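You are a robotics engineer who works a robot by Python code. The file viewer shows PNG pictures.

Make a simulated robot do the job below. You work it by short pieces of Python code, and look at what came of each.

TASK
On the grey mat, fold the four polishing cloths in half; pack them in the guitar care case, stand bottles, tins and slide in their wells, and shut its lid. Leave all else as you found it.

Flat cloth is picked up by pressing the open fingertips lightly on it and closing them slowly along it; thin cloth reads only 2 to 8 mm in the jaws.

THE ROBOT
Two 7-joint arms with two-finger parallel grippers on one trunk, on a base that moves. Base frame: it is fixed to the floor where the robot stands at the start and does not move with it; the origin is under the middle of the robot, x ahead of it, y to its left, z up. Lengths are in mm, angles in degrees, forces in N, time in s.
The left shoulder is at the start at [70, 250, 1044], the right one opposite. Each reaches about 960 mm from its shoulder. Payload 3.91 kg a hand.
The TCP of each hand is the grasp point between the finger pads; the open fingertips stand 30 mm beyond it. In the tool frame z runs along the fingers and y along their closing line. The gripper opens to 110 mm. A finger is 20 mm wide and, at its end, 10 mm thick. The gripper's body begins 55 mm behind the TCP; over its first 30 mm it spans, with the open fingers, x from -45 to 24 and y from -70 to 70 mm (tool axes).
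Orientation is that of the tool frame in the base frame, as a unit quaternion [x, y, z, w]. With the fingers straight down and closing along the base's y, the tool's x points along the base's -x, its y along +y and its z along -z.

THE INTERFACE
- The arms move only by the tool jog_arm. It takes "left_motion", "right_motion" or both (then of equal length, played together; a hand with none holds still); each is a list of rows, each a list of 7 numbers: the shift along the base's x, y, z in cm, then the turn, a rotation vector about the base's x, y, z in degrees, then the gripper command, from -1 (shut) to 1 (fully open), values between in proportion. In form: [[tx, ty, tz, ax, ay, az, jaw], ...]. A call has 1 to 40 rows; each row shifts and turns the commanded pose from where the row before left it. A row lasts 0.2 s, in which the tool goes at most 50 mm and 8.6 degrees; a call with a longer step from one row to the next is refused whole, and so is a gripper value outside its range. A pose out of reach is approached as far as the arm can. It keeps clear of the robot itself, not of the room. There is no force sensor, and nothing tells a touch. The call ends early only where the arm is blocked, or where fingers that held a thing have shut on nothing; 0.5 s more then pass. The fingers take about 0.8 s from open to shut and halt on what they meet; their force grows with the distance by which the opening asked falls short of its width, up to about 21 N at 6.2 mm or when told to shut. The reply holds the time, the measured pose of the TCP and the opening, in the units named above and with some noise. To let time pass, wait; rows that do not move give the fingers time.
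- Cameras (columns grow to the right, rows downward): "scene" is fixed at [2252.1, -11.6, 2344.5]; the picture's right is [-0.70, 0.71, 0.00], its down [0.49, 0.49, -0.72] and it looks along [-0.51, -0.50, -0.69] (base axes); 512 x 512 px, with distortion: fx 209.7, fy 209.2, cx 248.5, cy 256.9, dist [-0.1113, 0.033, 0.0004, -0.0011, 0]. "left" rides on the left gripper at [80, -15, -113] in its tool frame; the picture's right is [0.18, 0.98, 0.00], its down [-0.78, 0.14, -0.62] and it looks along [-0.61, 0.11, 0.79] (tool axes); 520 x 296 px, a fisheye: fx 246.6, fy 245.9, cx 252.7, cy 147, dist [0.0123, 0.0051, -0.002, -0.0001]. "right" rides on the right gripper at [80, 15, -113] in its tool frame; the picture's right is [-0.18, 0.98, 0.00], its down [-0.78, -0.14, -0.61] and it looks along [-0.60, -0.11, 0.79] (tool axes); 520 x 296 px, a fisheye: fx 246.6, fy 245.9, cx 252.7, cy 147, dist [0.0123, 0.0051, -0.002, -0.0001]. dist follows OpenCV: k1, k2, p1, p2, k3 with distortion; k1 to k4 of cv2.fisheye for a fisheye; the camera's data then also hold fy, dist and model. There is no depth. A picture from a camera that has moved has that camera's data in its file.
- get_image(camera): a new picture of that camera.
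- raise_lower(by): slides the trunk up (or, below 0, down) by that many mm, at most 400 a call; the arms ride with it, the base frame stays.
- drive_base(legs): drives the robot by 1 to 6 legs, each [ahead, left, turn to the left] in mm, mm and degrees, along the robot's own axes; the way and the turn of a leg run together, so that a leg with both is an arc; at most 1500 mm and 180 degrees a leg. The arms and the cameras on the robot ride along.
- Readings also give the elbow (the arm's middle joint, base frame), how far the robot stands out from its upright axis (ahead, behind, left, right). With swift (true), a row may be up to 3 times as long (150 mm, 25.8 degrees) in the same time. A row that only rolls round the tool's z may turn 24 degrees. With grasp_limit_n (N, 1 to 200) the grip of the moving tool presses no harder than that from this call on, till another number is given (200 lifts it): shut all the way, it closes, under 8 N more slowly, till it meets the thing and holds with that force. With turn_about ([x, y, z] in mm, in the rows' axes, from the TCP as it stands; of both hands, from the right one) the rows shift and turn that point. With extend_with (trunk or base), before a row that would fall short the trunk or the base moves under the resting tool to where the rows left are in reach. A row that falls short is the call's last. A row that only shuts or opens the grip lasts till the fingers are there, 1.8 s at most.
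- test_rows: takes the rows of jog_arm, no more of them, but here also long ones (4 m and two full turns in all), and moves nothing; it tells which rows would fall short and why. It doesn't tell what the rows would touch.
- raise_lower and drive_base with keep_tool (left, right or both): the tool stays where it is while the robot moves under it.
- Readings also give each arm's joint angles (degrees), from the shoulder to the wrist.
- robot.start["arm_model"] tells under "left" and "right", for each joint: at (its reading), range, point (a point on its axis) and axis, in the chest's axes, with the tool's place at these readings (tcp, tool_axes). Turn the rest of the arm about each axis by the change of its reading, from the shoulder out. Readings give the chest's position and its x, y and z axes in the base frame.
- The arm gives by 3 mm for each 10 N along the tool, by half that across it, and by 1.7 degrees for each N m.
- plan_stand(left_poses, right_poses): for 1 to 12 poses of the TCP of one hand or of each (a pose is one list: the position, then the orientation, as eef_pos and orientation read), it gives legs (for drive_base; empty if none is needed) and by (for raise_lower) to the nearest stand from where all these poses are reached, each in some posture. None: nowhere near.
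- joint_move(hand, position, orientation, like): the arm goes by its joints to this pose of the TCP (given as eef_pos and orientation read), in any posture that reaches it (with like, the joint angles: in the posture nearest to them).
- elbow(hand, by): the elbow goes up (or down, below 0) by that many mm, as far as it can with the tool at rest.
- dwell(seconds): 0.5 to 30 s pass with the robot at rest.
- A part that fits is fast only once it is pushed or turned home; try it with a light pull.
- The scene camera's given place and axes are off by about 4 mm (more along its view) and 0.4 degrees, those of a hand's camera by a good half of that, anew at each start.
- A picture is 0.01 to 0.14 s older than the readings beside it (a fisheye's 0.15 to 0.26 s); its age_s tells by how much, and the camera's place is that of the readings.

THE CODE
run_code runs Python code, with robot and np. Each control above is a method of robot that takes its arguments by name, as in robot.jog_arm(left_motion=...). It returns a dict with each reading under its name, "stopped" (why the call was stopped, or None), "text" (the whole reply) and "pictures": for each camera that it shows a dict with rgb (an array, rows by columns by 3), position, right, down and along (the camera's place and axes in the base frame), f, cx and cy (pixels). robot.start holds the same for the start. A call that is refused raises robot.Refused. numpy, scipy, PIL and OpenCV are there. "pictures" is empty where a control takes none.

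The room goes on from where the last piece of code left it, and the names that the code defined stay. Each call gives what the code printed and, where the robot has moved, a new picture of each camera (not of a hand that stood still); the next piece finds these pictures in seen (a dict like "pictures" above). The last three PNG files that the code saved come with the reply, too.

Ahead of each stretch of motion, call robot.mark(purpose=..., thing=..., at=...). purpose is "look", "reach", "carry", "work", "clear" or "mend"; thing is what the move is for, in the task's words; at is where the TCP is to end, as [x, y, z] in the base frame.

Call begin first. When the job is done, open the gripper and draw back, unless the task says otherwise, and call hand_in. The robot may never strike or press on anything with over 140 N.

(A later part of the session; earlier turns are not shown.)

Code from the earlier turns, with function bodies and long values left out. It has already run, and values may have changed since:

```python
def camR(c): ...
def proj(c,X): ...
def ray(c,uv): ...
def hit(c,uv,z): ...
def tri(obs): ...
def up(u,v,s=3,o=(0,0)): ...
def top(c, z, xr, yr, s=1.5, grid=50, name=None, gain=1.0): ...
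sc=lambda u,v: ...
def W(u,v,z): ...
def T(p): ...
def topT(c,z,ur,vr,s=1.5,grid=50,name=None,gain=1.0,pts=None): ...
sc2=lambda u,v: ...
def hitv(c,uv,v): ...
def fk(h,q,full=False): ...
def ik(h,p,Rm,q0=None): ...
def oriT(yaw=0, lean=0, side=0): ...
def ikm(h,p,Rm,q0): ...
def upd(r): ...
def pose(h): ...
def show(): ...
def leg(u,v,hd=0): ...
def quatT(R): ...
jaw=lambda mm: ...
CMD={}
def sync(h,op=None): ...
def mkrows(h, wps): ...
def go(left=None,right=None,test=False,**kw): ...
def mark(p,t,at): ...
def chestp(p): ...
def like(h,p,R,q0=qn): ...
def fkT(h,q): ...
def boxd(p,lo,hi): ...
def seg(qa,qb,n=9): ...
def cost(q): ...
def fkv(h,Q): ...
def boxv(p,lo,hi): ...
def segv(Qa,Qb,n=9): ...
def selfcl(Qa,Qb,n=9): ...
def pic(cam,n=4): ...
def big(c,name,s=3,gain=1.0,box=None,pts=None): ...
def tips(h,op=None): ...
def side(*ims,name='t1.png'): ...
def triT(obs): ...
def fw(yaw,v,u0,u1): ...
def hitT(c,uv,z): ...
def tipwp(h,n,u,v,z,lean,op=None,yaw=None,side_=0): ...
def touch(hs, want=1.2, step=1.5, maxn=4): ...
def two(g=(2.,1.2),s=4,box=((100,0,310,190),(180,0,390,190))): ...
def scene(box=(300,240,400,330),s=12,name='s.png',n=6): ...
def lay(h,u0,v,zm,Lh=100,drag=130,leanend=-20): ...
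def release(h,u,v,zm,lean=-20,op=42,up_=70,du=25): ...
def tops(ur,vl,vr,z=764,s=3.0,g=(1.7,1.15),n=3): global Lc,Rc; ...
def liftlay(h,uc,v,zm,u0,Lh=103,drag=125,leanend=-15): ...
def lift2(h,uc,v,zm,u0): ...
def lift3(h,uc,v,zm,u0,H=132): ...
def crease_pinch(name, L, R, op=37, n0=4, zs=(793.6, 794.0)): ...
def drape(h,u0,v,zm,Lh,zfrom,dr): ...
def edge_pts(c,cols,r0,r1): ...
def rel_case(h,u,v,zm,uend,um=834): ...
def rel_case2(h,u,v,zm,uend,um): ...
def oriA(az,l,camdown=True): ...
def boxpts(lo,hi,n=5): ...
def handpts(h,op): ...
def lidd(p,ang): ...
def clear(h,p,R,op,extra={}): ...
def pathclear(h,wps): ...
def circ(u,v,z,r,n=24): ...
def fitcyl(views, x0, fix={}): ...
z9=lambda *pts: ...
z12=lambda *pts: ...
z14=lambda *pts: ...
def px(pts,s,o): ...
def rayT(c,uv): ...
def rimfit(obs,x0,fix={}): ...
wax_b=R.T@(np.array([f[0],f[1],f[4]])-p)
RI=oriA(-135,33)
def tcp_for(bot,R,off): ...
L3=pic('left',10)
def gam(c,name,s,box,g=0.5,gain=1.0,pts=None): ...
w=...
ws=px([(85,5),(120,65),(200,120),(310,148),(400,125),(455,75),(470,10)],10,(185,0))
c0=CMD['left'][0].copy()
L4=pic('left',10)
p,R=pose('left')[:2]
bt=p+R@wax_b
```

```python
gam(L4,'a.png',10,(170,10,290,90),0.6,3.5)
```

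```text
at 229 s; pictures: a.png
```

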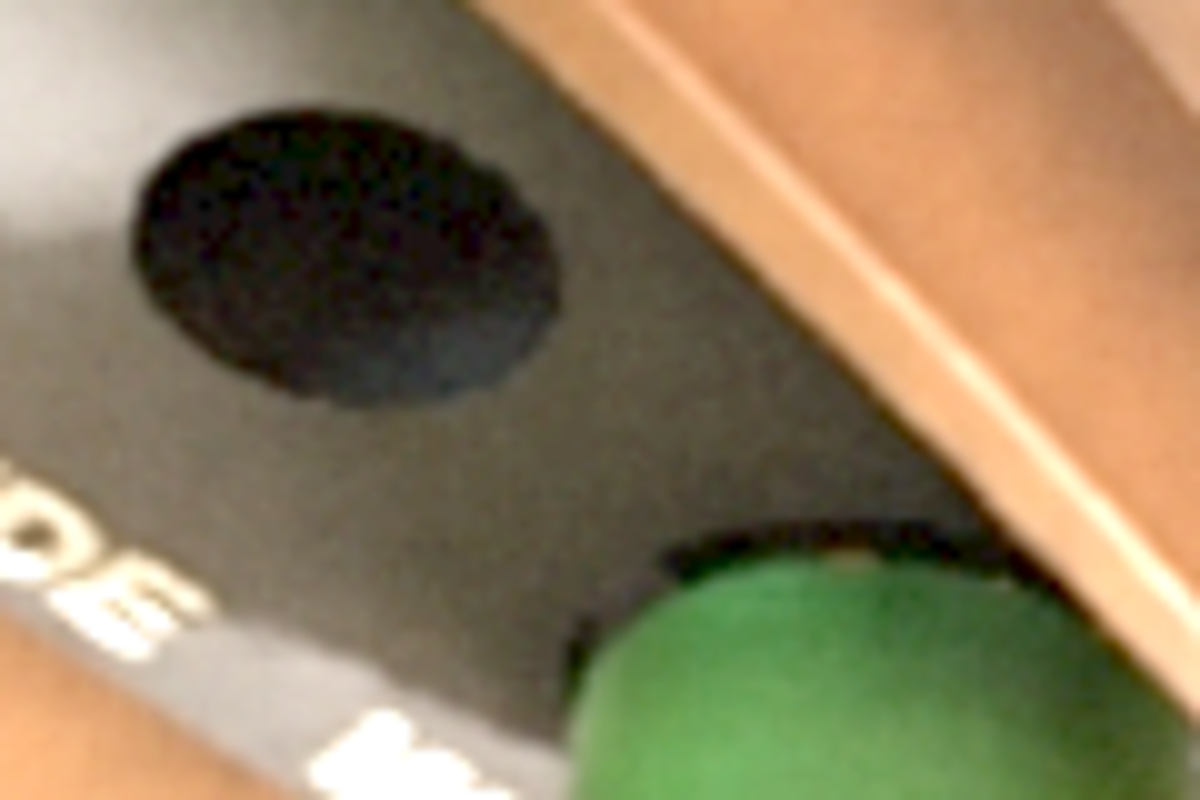

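```python
ws4=px([(132,240),(160,165),(230,120),(320,106),(420,130),(510,190),(560,280),(540,350),(470,395),(380,408),(270,382),(180,325)],10,(170,10))
w4=px([(563,680),(580,618),(665,552),(740,532),(850,516),(980,528)],10,(170,10))
print(rimfit([(L3,ws,[]),(L4,ws4,[])],[667,-308,12,784,0],{'zb':0}))
print(rimfit([(L3,w,[]),(L4,w4,[])],[667,-361,22,784,0],{'zb':0}))
for z in (784,786,788):
    print(z,rimfit([(L4,ws4,[])],[667,-308,12,z,0],{'zt':z,'zb':0}),rimfit([(L4,w4,[])],[667,-361,21.5,z,0],{'zt':z,'zb':0,'r':22}))
print(triT([(L3,px([(165,195)],5,(160,0))[0]),(L4,px([(135,645)],10,(170,10))[0])]))
print(triT([(L3,px([(290,490)],10,(185,0))[0]),(L4,px([(385,725)],10,(170,10))[0])]))
show()
```

```text
(array([ 669. , -305.9,   12. ,  789.8,    0. ]), 0.43)
(array([ 669.4, -356.3,   21.1,  790.4,    0. ]), 0.79)
784 (array([ 664. , -309.5,   12.8,  784. ,    0. ]), 0.27) (array([ 663.8, -362.8,   22. ,  784. ,    0. ]), 0.51)
786 (array([ 665.7, -308.3,   12.5,  786. ,    0. ]), 0.26) (array([ 665.6, -361.1,   22. ,  786. ,    0. ]), 0.41)
788 (array([ 667.5, -307.1,   12.3,  788. ,    0. ]), 0.26) (array([ 667.4, -359.4,   22. ,  788. ,    0. ]), 0.35)
(array([ 637.9, -319.3,  795.9]), [0.6, 0.6])
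(array([ 637.4, -340.6,  789.6]), [0.4, 0.4])
left [ 675.7 -350.   835.3] z [-0.381 -0.385 -0.841] x [ 0.59  0.6  -0.54] open 40.6 q [68, 16, -75, 76, -80, 86, 102] elb [528.8  24.9 985.1]
right [ 437.6 -366.1  895. ] z [-0.002 -0.002 -1.   ] x [ 1. -0. -0.] open 44.8 q [78, 26, -86, 134, -99, 97, 106] elb [ 518.7 -723.4 1048.1]
base [  90.8 -313. ] -0.4 chest z 1122.4 t 229.4
at 229 s; pictures: none, as the robot has not moved
```

```python
c0=CMD['left'][0].copy()
go(left=[(1,c0+np.array([-1.9,-0.8,-1]),RI,0),(2,c0+np.array([-1.9,-0.8,-9]),RI,0)])
L5=pic('left',10)
p,R=pose('left')[:2]; bt=p+R@wax_b; print(bt)
gam(L5,'a.png',8,(195,30,325,160),0.55,2.0,pts=list(circ(665.6,-361.1,786,22)))
```

```text
left err [ 0.1 -1.6  0.2] rot [ 0.1 -0.2  0.2] open 40.6
[ 666.0897392  -360.76008425  780.90765431]
at 230 s; pictures: scene, left, a.png
```

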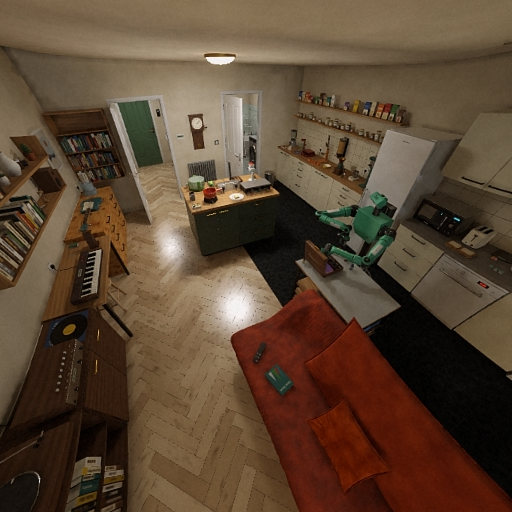

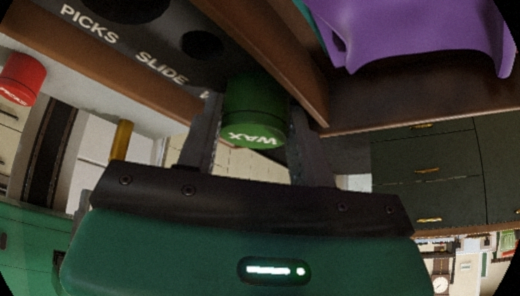

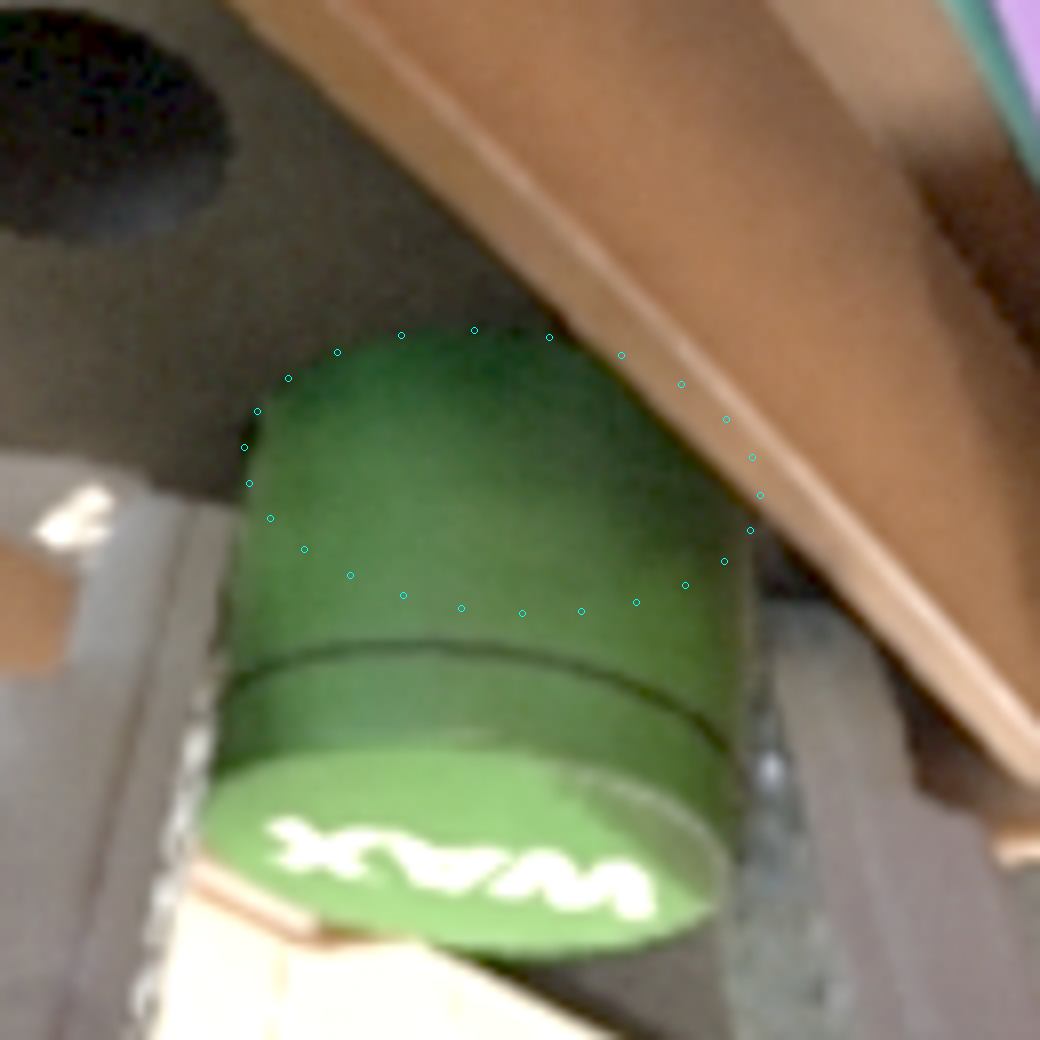

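```python
def fingerpts(op):
    P=[]
    for s in (-1,1):
        for z in np.arange(30,-40,-1.0):
            th=10 if z>12 else 16+ (12-z)*0.15
            for x in (-10,0,10):
                for y in (op/2,op/2+th):
                    P.append((x,s*y+1.3,z))
    return np.array(P)
for dz in (0,-4,-7):
    for op in (41,45):
        Q=(R@fingerpts(op).T).T+p+np.array([0,0,dz])
        a=Q[Q[:,2]<805]; b=Q[Q[:,2]<811]
        print(dz,op,'umax',a[:,0].max().round(1),'vmin',b[:,1].min().round(1),'umin',b[:,0].min().round(1),'zmin',Q[:,2].min().round(1))
print('divider top', [hitT(L5,q,805) for q in px([(230,5),(1035,780),(335,5),(1035,715)],8,(195,30))])
big(L5,'a.png',8,1.5,box=(260,80,360,190),pts=[q for q in (R@fingerpts(40.6)[::5].T).T+p])
```

```text
0 41 umax 695.1 vmin -390.8 umin 635.8 zmin 795.4
0 45 umax 696.5 vmin -392.2 umin 634.4 zmin 795.4
-4 41 umax 697.0 vmin -390.8 umin 635.8 zmin 791.4
-4 45 umax 698.4 vmin -392.2 umin 634.4 zmin 791.4
-7 41 umax 702.5 vmin -390.8 umin 635.8 zmin 788.4
-7 45 umax 703.9 vmin -392.2 umin 634.4 zmin 788.4
divider top [array([ 698.2, -294.6,  805. ]), array([ 699.5, -395.9,  805. ]), array([ 702.6, -297.5,  805. ]), array([ 704. , -384.3,  805. ])]
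at 230 s; pictures: a.png
```

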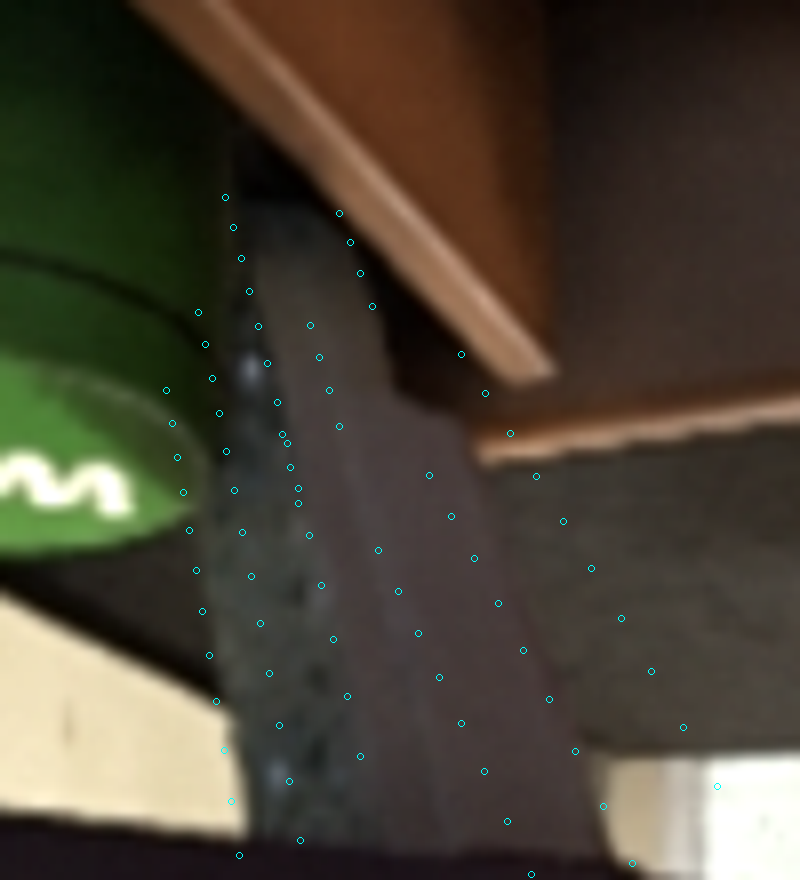

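```python
c0=CMD['left'][0].copy()
go(left=[(1,c0+np.array([-0.3,0,-5]),RI,0)])
mark('clear','wax tin',tuple(c0+np.array([0,0,45])))
go(left=[(1,None,None,45)])
L6=pic('left',4)
gam(L6,'a.png',6,(195,30,325,160),0.55,2.0)
```

```text
left err [ 0.  -1.7  0.9] rot [ 0.3 -0.2  0.1] open 40.6
left err [ 0.5 -1.6  0.5] rot [ 0.2 -0.1  0.1] open 44.8
at 232 s; pictures: scene, left, a.png
```

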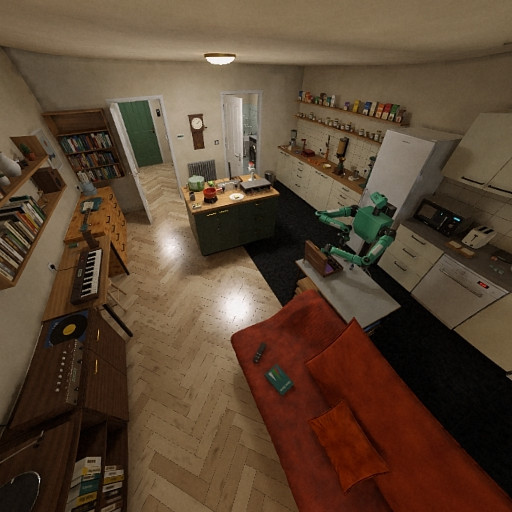

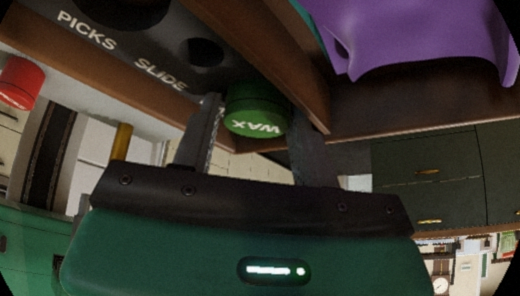

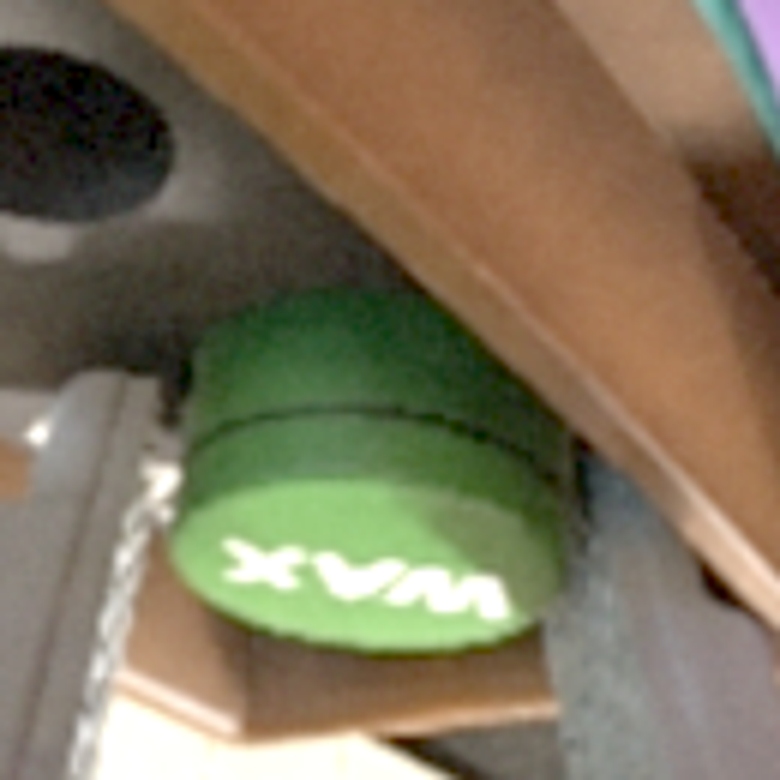

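```python
c0=CMD['left'][0].copy()
RV=oriT(180)
wps=[(2,c0+np.array([0,1,45]),RI,45),(3,(645,-250,900),oriA(-150,20),50),(4,(540,-110,902),oriA(-175,4),52),(1,(520,-92,890),RV,52)]
print(oriA(-180,0).round(2), RV.round(2))
go(left=wps,test=True)
```

```text
[[ 1.  0. -0.]
 [ 0. -1. -0.]
 [-0.  0. -1.]] [[ 1. -0.  0.]
 [-0. -1.  0.]
 [ 0.  0. -1.]]
{'left_motion': (10, np.float64(4.8), np.float64(7.4))}
every row is in reach
at 232 s; pictures: scene
```

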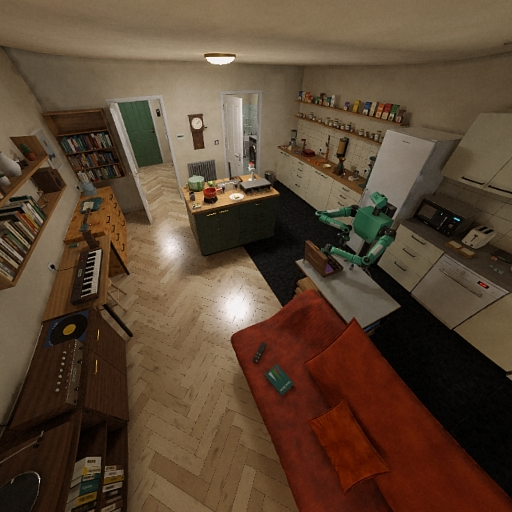

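```python
mark('reach','polish bottle',(519,-92,818))
go(left=wps)
show()
L7=pic('left',6)
gam(L7,'a.png',8,(195,20,325,140),0.7,1.3,pts=list(circ(519,-92,762,17)))
```

```text
left err [ 0.4 -1.1  0.8] rot [ 0.  -0.1 -0. ] open 50.6
left [520.4 -93.1 890.8] z [ 0.002  0.    -1.   ] x [ 1. -0.  0.] open 50.6 q [73, 56, -78, 131, -99, 94, 74] elb [ 397.4  256.1 1057.9]
right [ 437.4 -365.1  894.8] z [-0.001 -0.004 -1.   ] x [ 1. -0. -0.] open 44.8 q [78, 26, -86, 134, -99, 97, 106] elb [ 518.7 -723.4 1048.1]
base [  90.8 -313. ] -0.4 chest z 1122.4 t 234.6
at 235 s; pictures: scene, left, a.png
```

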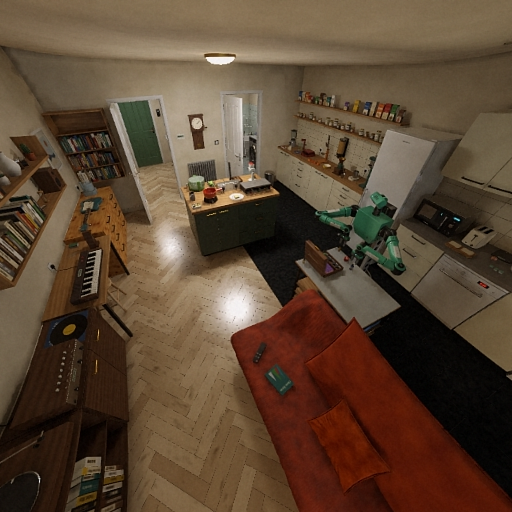

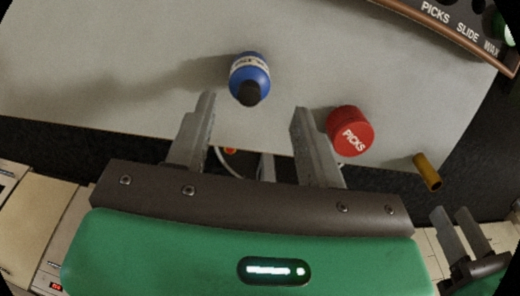

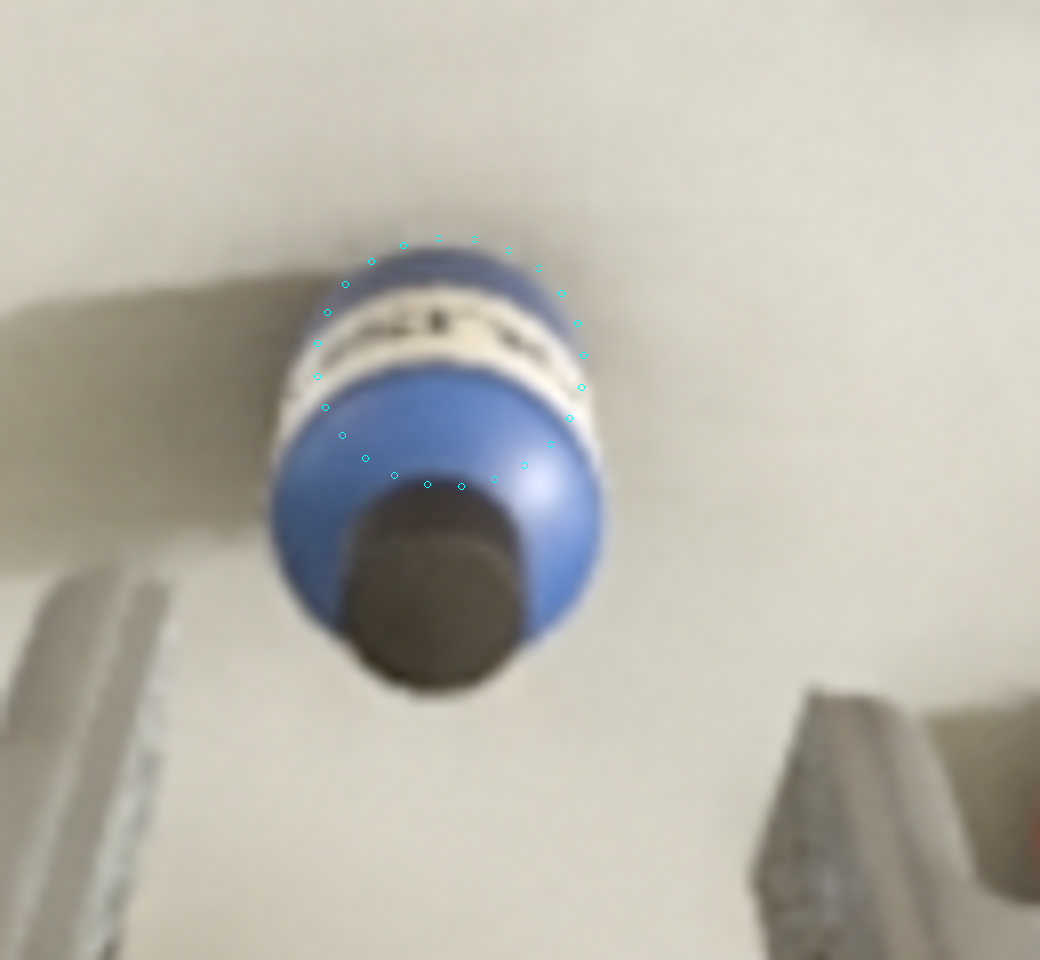

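```python
o=(195,20)
pb=px([(318,325),(345,288),(400,255),(445,248),(500,262),(555,310)],8,o)
ps=px([(271,520),(288,590),(335,640),(535,642),(585,580),(605,520)],8,o)
pc=px([(340,620),(370,672),(435,700),(500,675),(528,615),(500,555),(440,533),(375,555)],8,o)
f,e=rimfit([(L7,ps,pb)],[519,-92,17,805,762],{'zb':762}); print(f,e)
print(rimfit([(L7,pc,[])],[519,-92,9,826,762],{'zb':762,'u':f[0]}))
lab=px([(300,420),(350,382),(435,362),(520,382),(575,430)],8,o)
print(rimfit([(L7,lab,[])],[519,-92,9,800,762],{'zb':762,'u':f[0],'r':f[2]}))
Rx=pic('right',6)
gam(Rx,'a.png',10,(210,35,300,115),0.7,1.5)
gam(L7,'b.png',10,(310,90,390,170),0.8,1.2)
gam(Rx,'c.png',8,(0,30,150,110),0.8,1.2)
```

```text
[516.8 -91.1  17.4 810.1 762. ] 0.44
(array([516.8, -91.3,   9. , 832. , 762. ]), 0.23)
(array([516.8, -90.9,  17.4, 805.7, 762. ]), 0.34)
at 235 s; pictures: a.png, b.png, c.png
```

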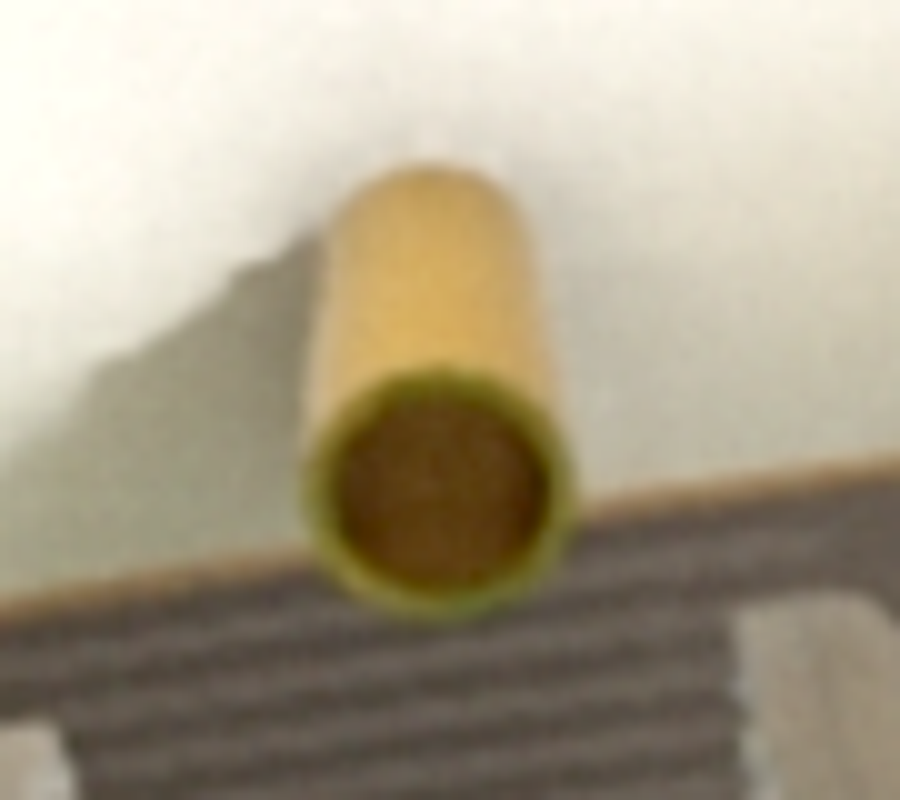

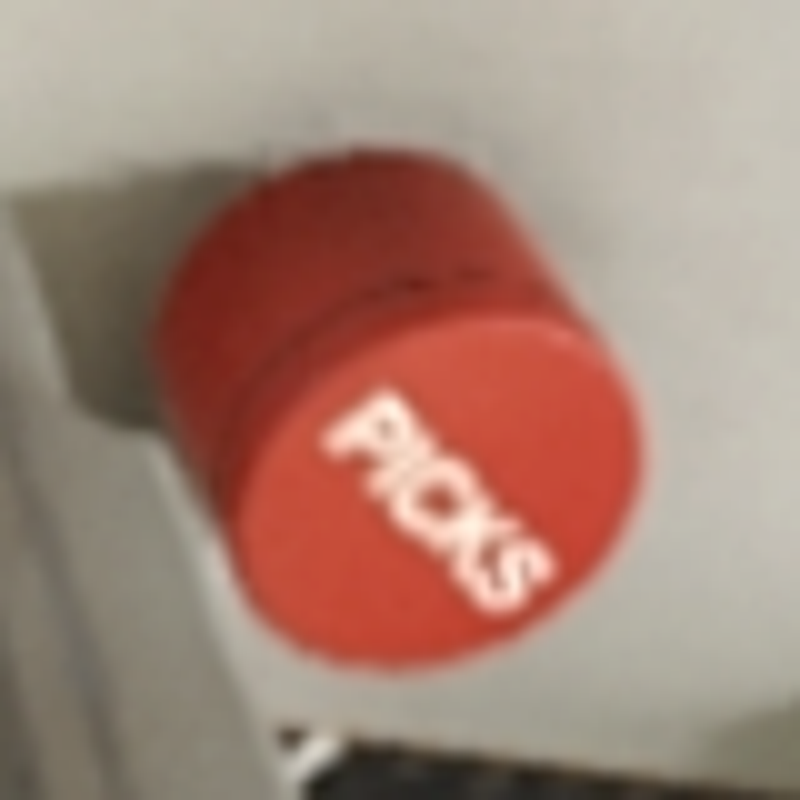

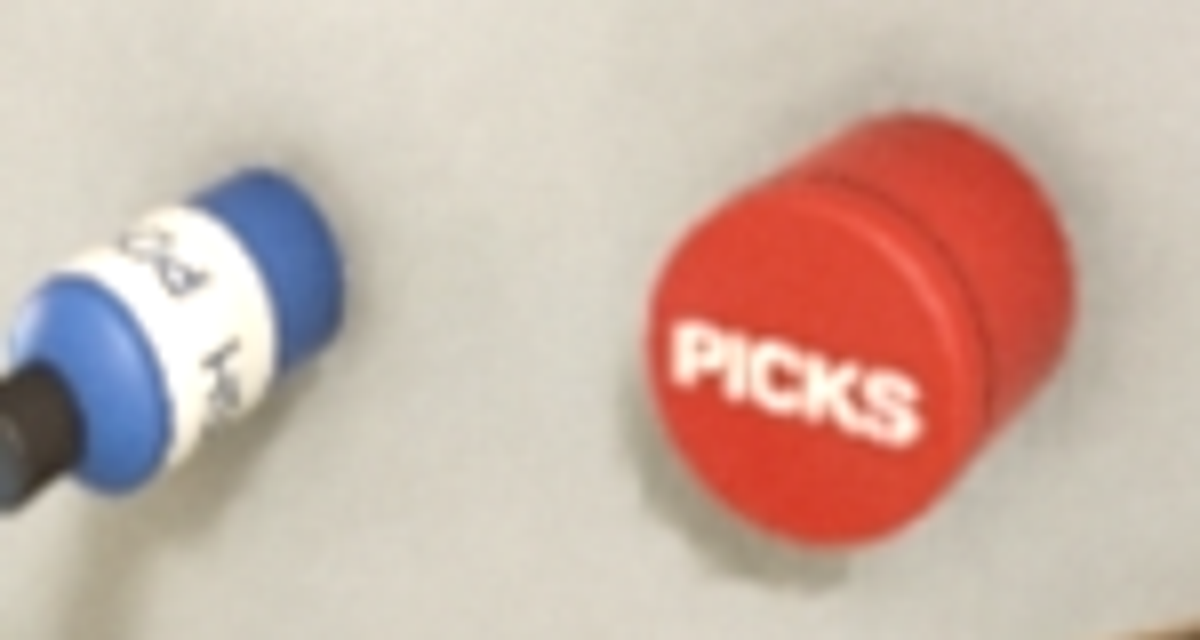

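```python
o=(210,35)
st=px([(303,490),(320,420),(380,375),(440,362),(510,382),(565,440),(578,500),(550,570),(490,612),(440,620),(375,600),(322,555)],10,o)
sb=px([(330,235),(365,185),(425,165),(490,182),(528,230)],10,o)
print('slide',rimfit([(Rx,st,sb)],[439,-366,11,820,763],{'zb':763.5}))
o=(310,90)
kt=px([(235,540),(270,440),(350,360),(450,318),(540,315),(610,355),(648,450),(620,550),(530,630),(400,675),(290,650)],10,o)
kb=px([(155,340),(185,255),(265,180),(370,148),(450,160)],10,o)
print('picks',rimfit([(L7,kt,kb)],[475,-213,24,795,762],{'zb':762}))
GP=np.array([516.8-0.3,-91.1+1.3+1.0,818.5])
mark('reach','polish bottle',tuple(GP))
go(left=[(3,GP,RV,52)])
L8=pic('left',6)
gam(L8,'a.png',6,(180,50,340,200),0.7,1.3,pts=list(circ(516.8,-91.1,762,17.4))+list(circ(516.8,-91.3,832,9)))
```

```text
slide (array([ 438.9, -366.4,   11.2,  822.2,  763.5]), 0.79)
picks (array([ 472.7, -214.8,   24.5,  798.5,  762. ]), 0.5)
left err [ 0.5 -2.   0.1] rot [-0.1 -0.1 -0. ] open 50.6
at 236 s; pictures: scene, left, a.png
```

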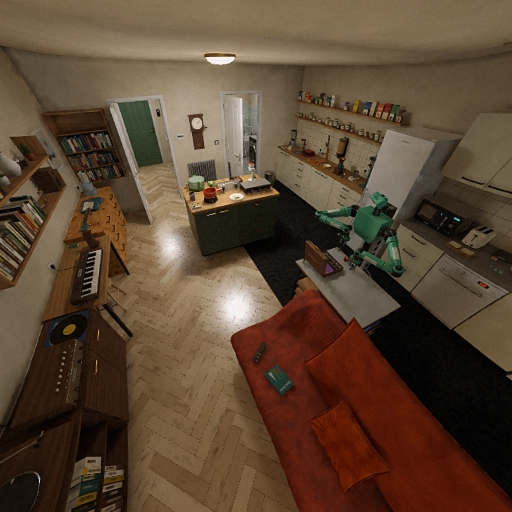

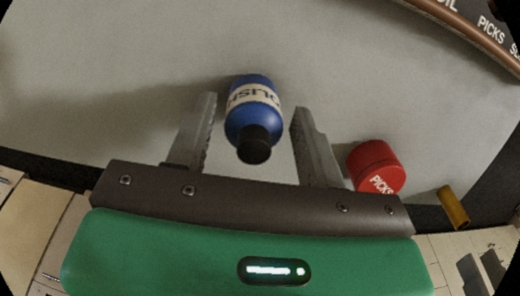

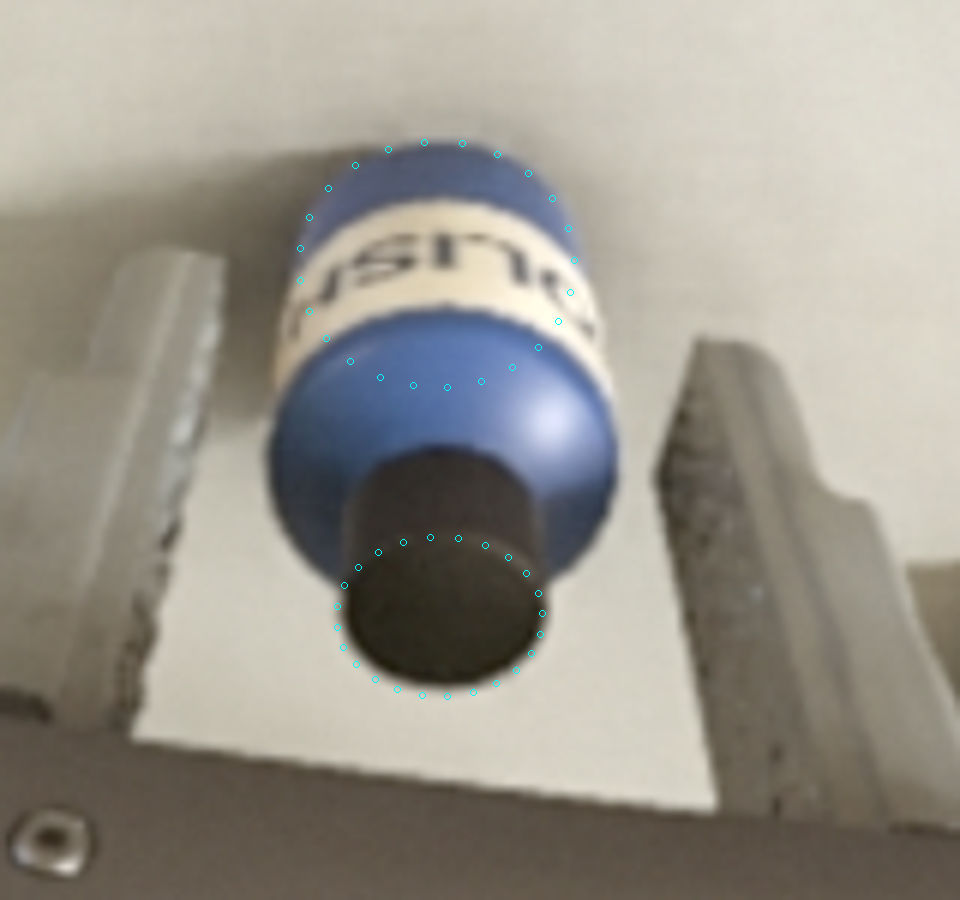

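```python
go(left=[(1,None,None,0)],grasp_limit_n=8)
L9=pic('left',6); p9,R9=pose('left')[:2]
mark('carry','polish bottle',(666.5,-147.5,826))
go(left=[(1,GP+np.array([1,0,25]),RV,0),(2,(560,-108,880),RV,0),(3,(641,-144,880),RV,0)])
show()
L10=pic('left',8)
gam(L9,'a.png',6,(180,50,340,200),0.7,1.3)
gam(L10,'b.png',6,(180,0,380,200),0.6,1.8,pts=list(circ(666.5,-147.5,785,19.2))+list(circ(666.7,-196.7,785,15.2)))
```

```text
left err [ 0.1 -1.7  0.3] rot [ 0.2  0.  -0. ] open 34.6
left err [ 0.1 -2.   0.2] rot [ 0.  -0.2 -0.1] open 34.6
left [ 641.1 -146.   880.2] z [ 0.004  0.001 -1.   ] x [ 1. -0.  0.] open 34.6 q [76, 41, -79, 108, -100, 94, 66] elb [ 470.6  183.6 1047. ]
right [ 437.2 -365.3  894.9] z [ 0.001 -0.004 -1.   ] x [ 1. -0.  0.] open 44.8 q [78, 26, -86, 134, -99, 97, 106] elb [ 518.9 -723.5 1046.9]
base [  90.8 -312.9] -0.4 chest z 1121.5 t 239.5
at 240 s; pictures: scene, left, a.png, b.png
```

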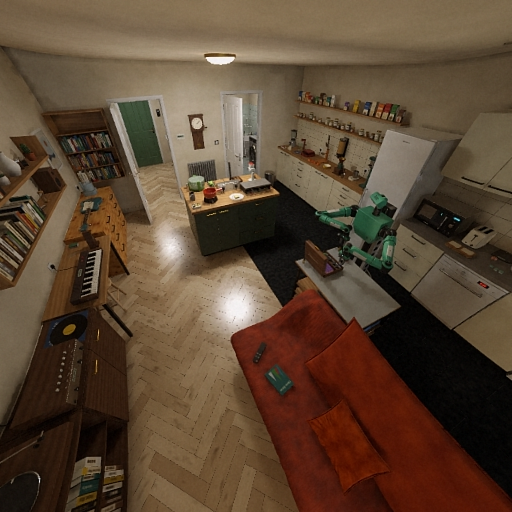

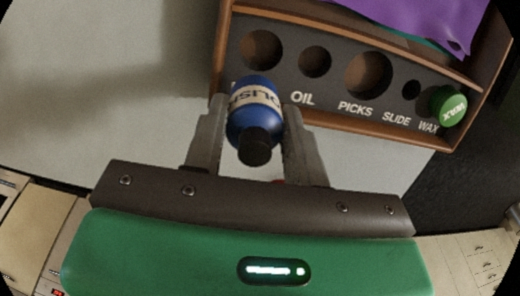

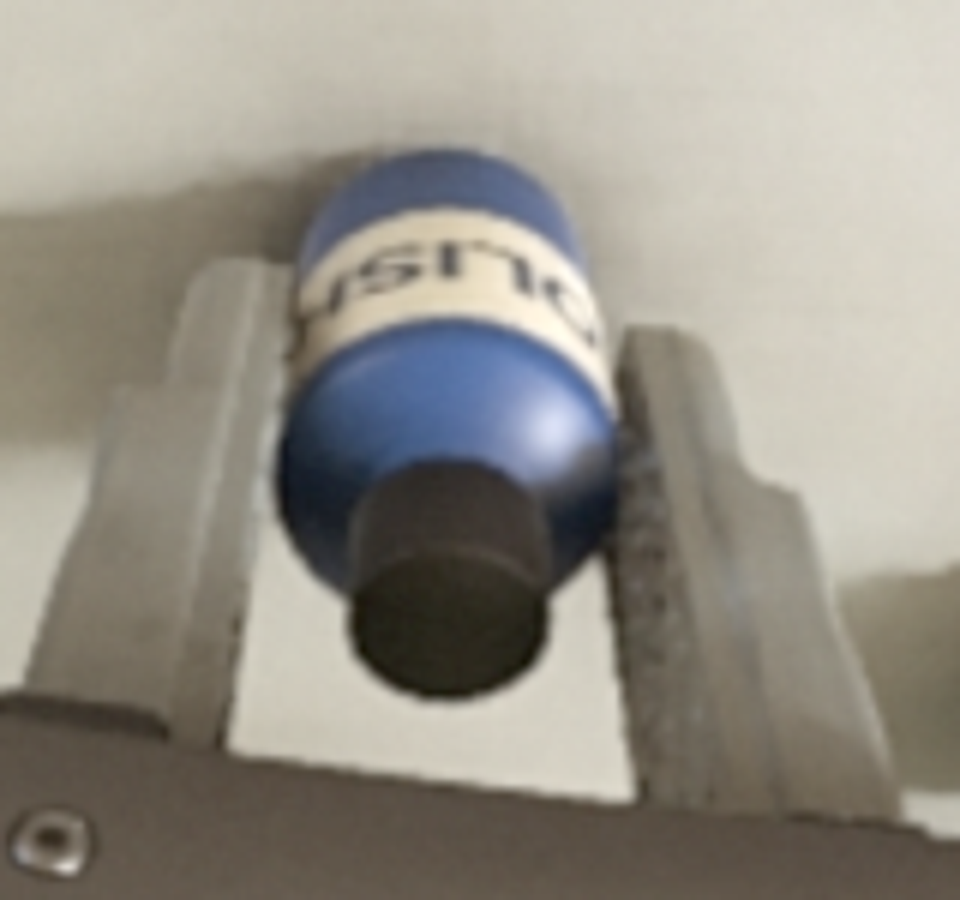

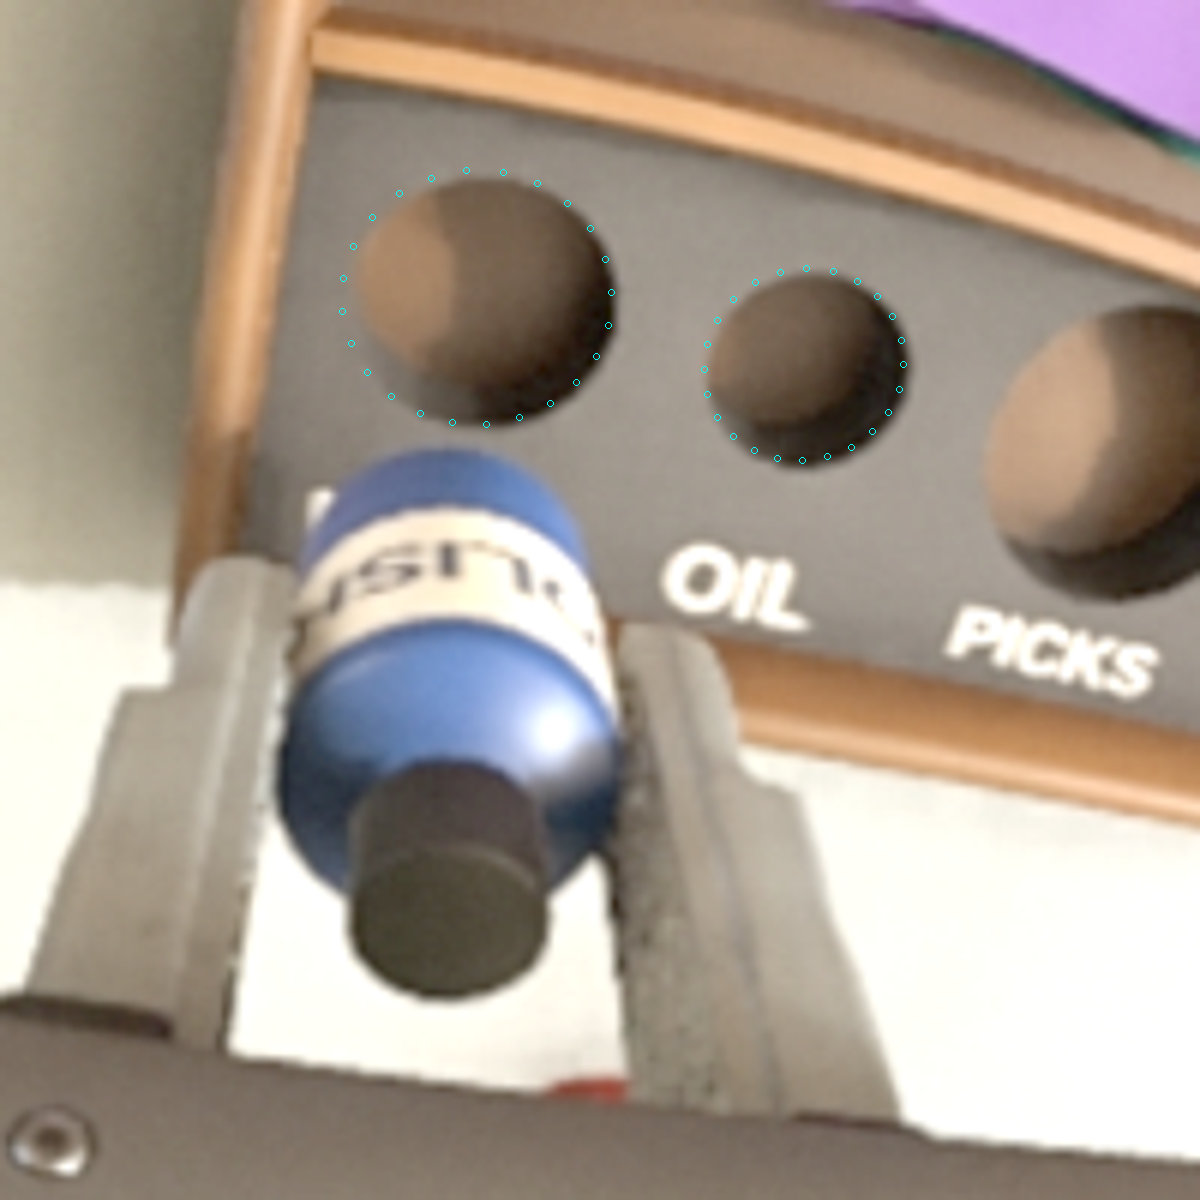

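```python
o=(180,0)
wp_=px([(352,290),(368,243),(415,196),(485,177),(550,192),(600,240),(618,305),(595,375),(540,415),(480,428)],6,o)
wo_=px([(707,370),(730,310),(775,279),(820,272),(880,295),(912,365),(890,430),(810,467),(740,445)],6,o)
for z in (783,785,787): print(z,rimfit([(L10,wp_,[])],[666,-147,19,z,0],{'zt':z,'zb':0}),rimfit([(L10,wo_,[])],[666,-197,15,z,0],{'zt':z,'zb':0}))
bb=px([(330,505),(375,465),(445,447),(510,460),(560,505)],6,o)
bs=px([(277,770),(295,840),(345,895),(555,897),(600,850),(622,765)],6,o)
bc=px([(347,915),(375,975),(447,1002),(520,975),(550,915),(520,868),(450,848),(380,868)],6,o)
p,R=pose('left')[:2]
zb=762+p[2]-p9[2]
f,e=rimfit([(L10,bs,bb)],[640,-146,17.4,870,zb],{'zb':zb}); print(f,e,p)
print(rimfit([(L10,bc,[])],[640,-146,9,zb+70,zb],{'zb':zb,'zt':zb+70}))
pol_b=R.T@(np.array([f[0],f[1],zb])-p); print(pol_b)
gam(L10,'b.png',8,(330,30,480,130),0.6,1.8)
```

```text
783 (array([ 665.5, -148.9,   19.2,  783. ,    0. ]), 0.21) (array([ 665.6, -198.5,   15.8,  783. ,    0. ]), 0.26)
785 (array([ 666. , -148.8,   19. ,  785. ,    0. ]), 0.2) (array([ 666.1, -197.8,   15.6,  785. ,    0. ]), 0.26)
787 (array([ 666.5, -148.6,   18.8,  787. ,    0. ]), 0.2) (array([ 666.6, -197.2,   15.5,  787. ,    0. ]), 0.25)
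[ 641.  -147.6   17.   873.3  823.4] 0.27 [ 641.06491862 -145.95269823  880.2       ]
(array([ 640.1, -147.5,    8.8,  893.4,  823.4]), 0.18)
[-0.2847817   1.6894403  56.79808543]
at 240 s; pictures: b.png
```

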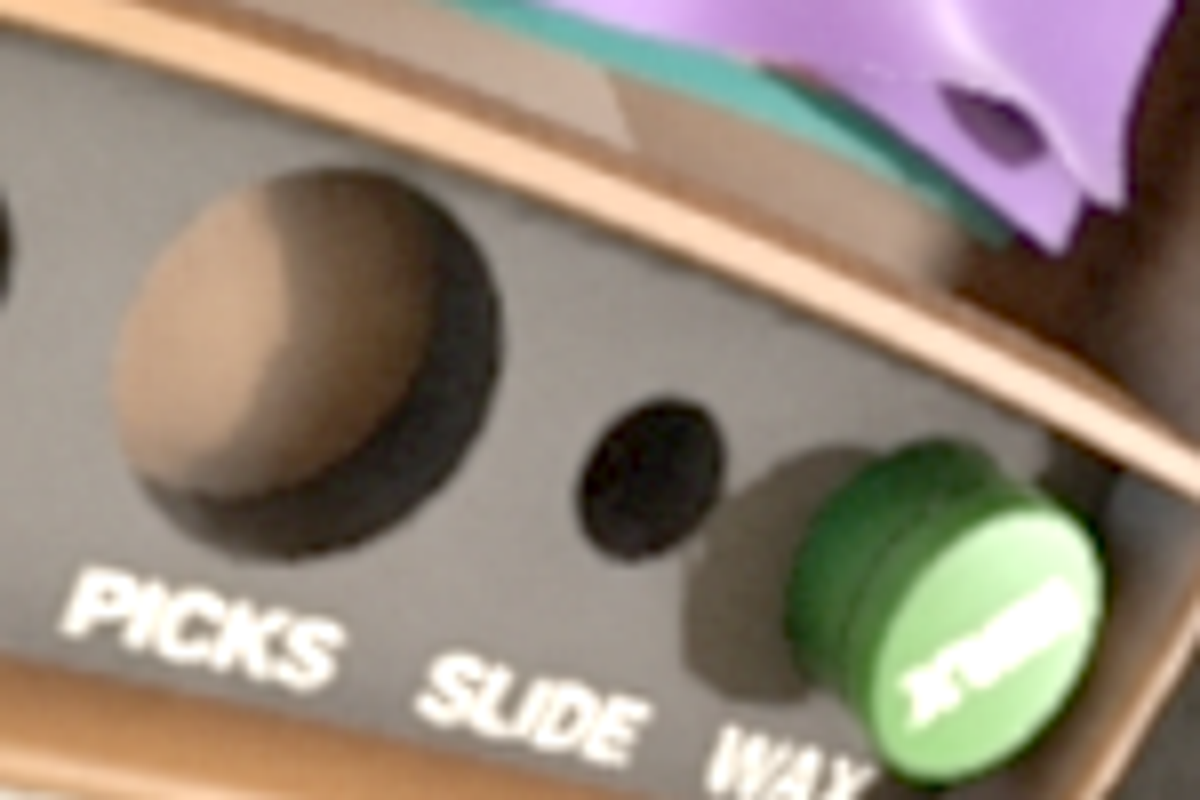

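```python
go(left=[(1,(663,-145.2,874),RV,0),(2,(666.4,-145.1,848),RV,0)])
L11=pic('left',8)
p,R=pose('left')[:2]; print(p, p+R@pol_b)
gam(L11,'a.png',8,(190,30,330,140),0.6,1.8,pts=list(circ(666,-148.8,785,19)))
```

```text
left err [ 0.1 -2.1 -0.1] rot [ 0.  -0.2 -0.1] open 34.6
[ 666.54895871 -147.22301328  847.9       ] [ 666.4840401  -148.87031505  791.1       ]
at 241 s; pictures: scene, left, a.png
```

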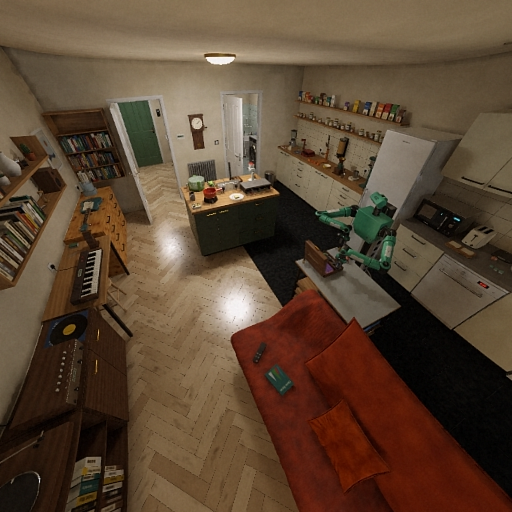

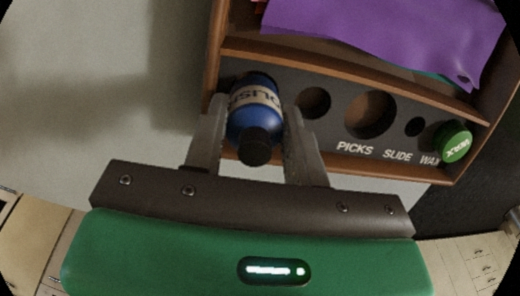

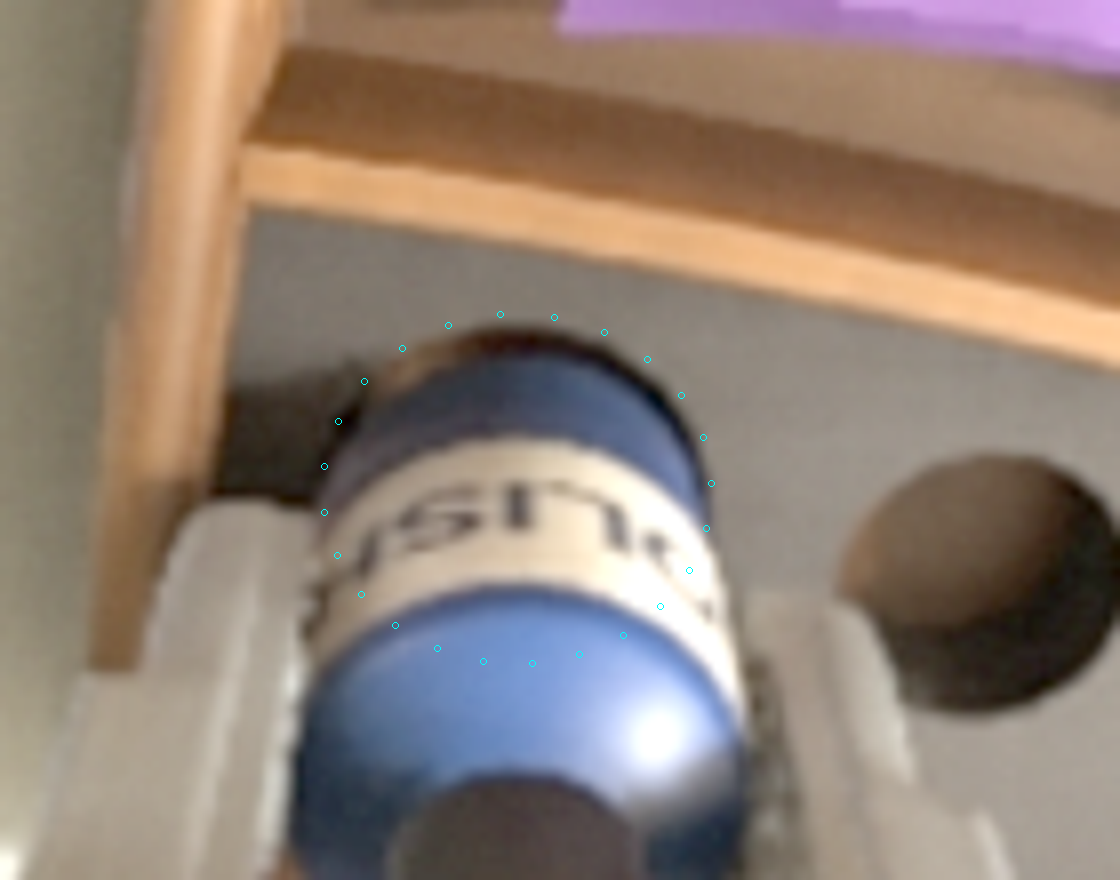

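```python
go(left=[(1,(665.7,-145.1,844),RV,0),(3,(665.7,-145.1,826),RV,0)])
L12=pic('left',6)
gam(L12,'a.png',6,(180,50,340,200),0.7,1.5)
```

```text
left err [ 0.9 -2.3  1. ] rot [ 0.  -0.2 -0. ] open 34.6
at 242 s; pictures: scene, left, a.png
```

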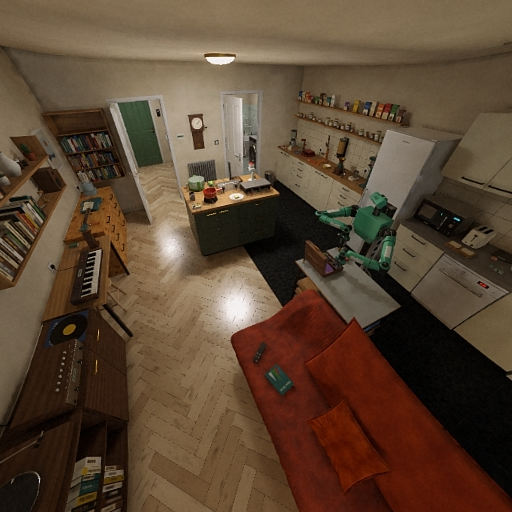

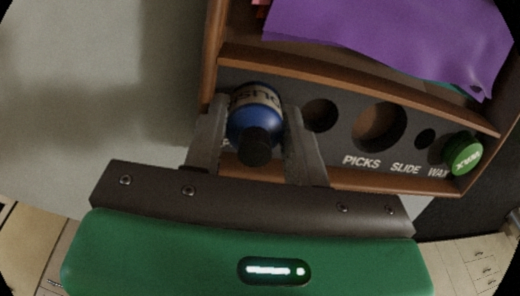

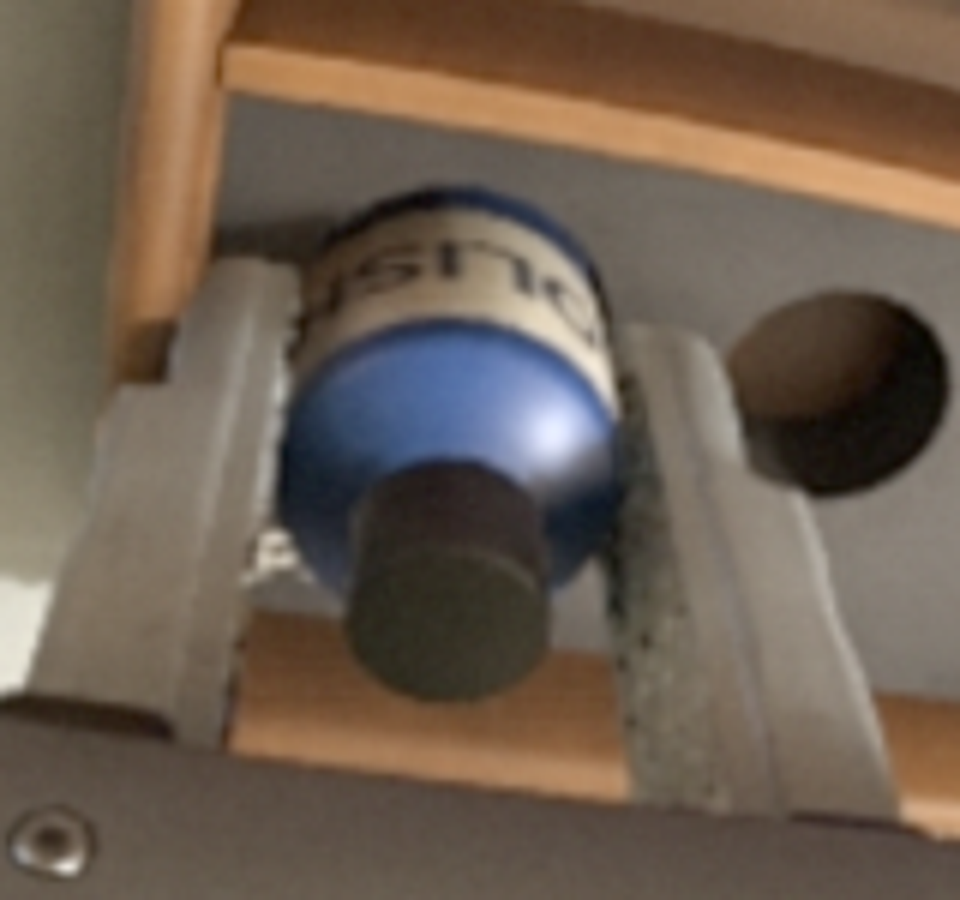

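```python
mark('clear','polish bottle',(660,-140,895))
go(left=[(1,None,None,39)])
go(left=[(2,(666,-145.3,878),RV,39),(1,(655,-142,897),RV,44)])
GS=np.array([439.4,-366.4,824])
mark('reach','slide',tuple(GS))
go(right=[(3,GS,RV,38)])
R1=pic('right',6); L13=pic('left',6)
gam(R1,'a.png',6,(180,50,340,200),0.7,1.3,pts=list(circ(438.9,-366.4,763.5,11))+list(circ(438.9,-366.4,822.2,11)))
```

```text
left err [ 0.6 -3.1  0.4] rot [-0.1 -0.2 -0.1] open 38.1
left err [ 0.5 -1.8  0.4] rot [-0.1 -0.2 -0.1] open 44.5
right err [ 0.  -1.6 -0.4] rot [ 0.1  0.  -0. ] open 37.8
at 245 s; pictures: scene, right, left, a.png
```

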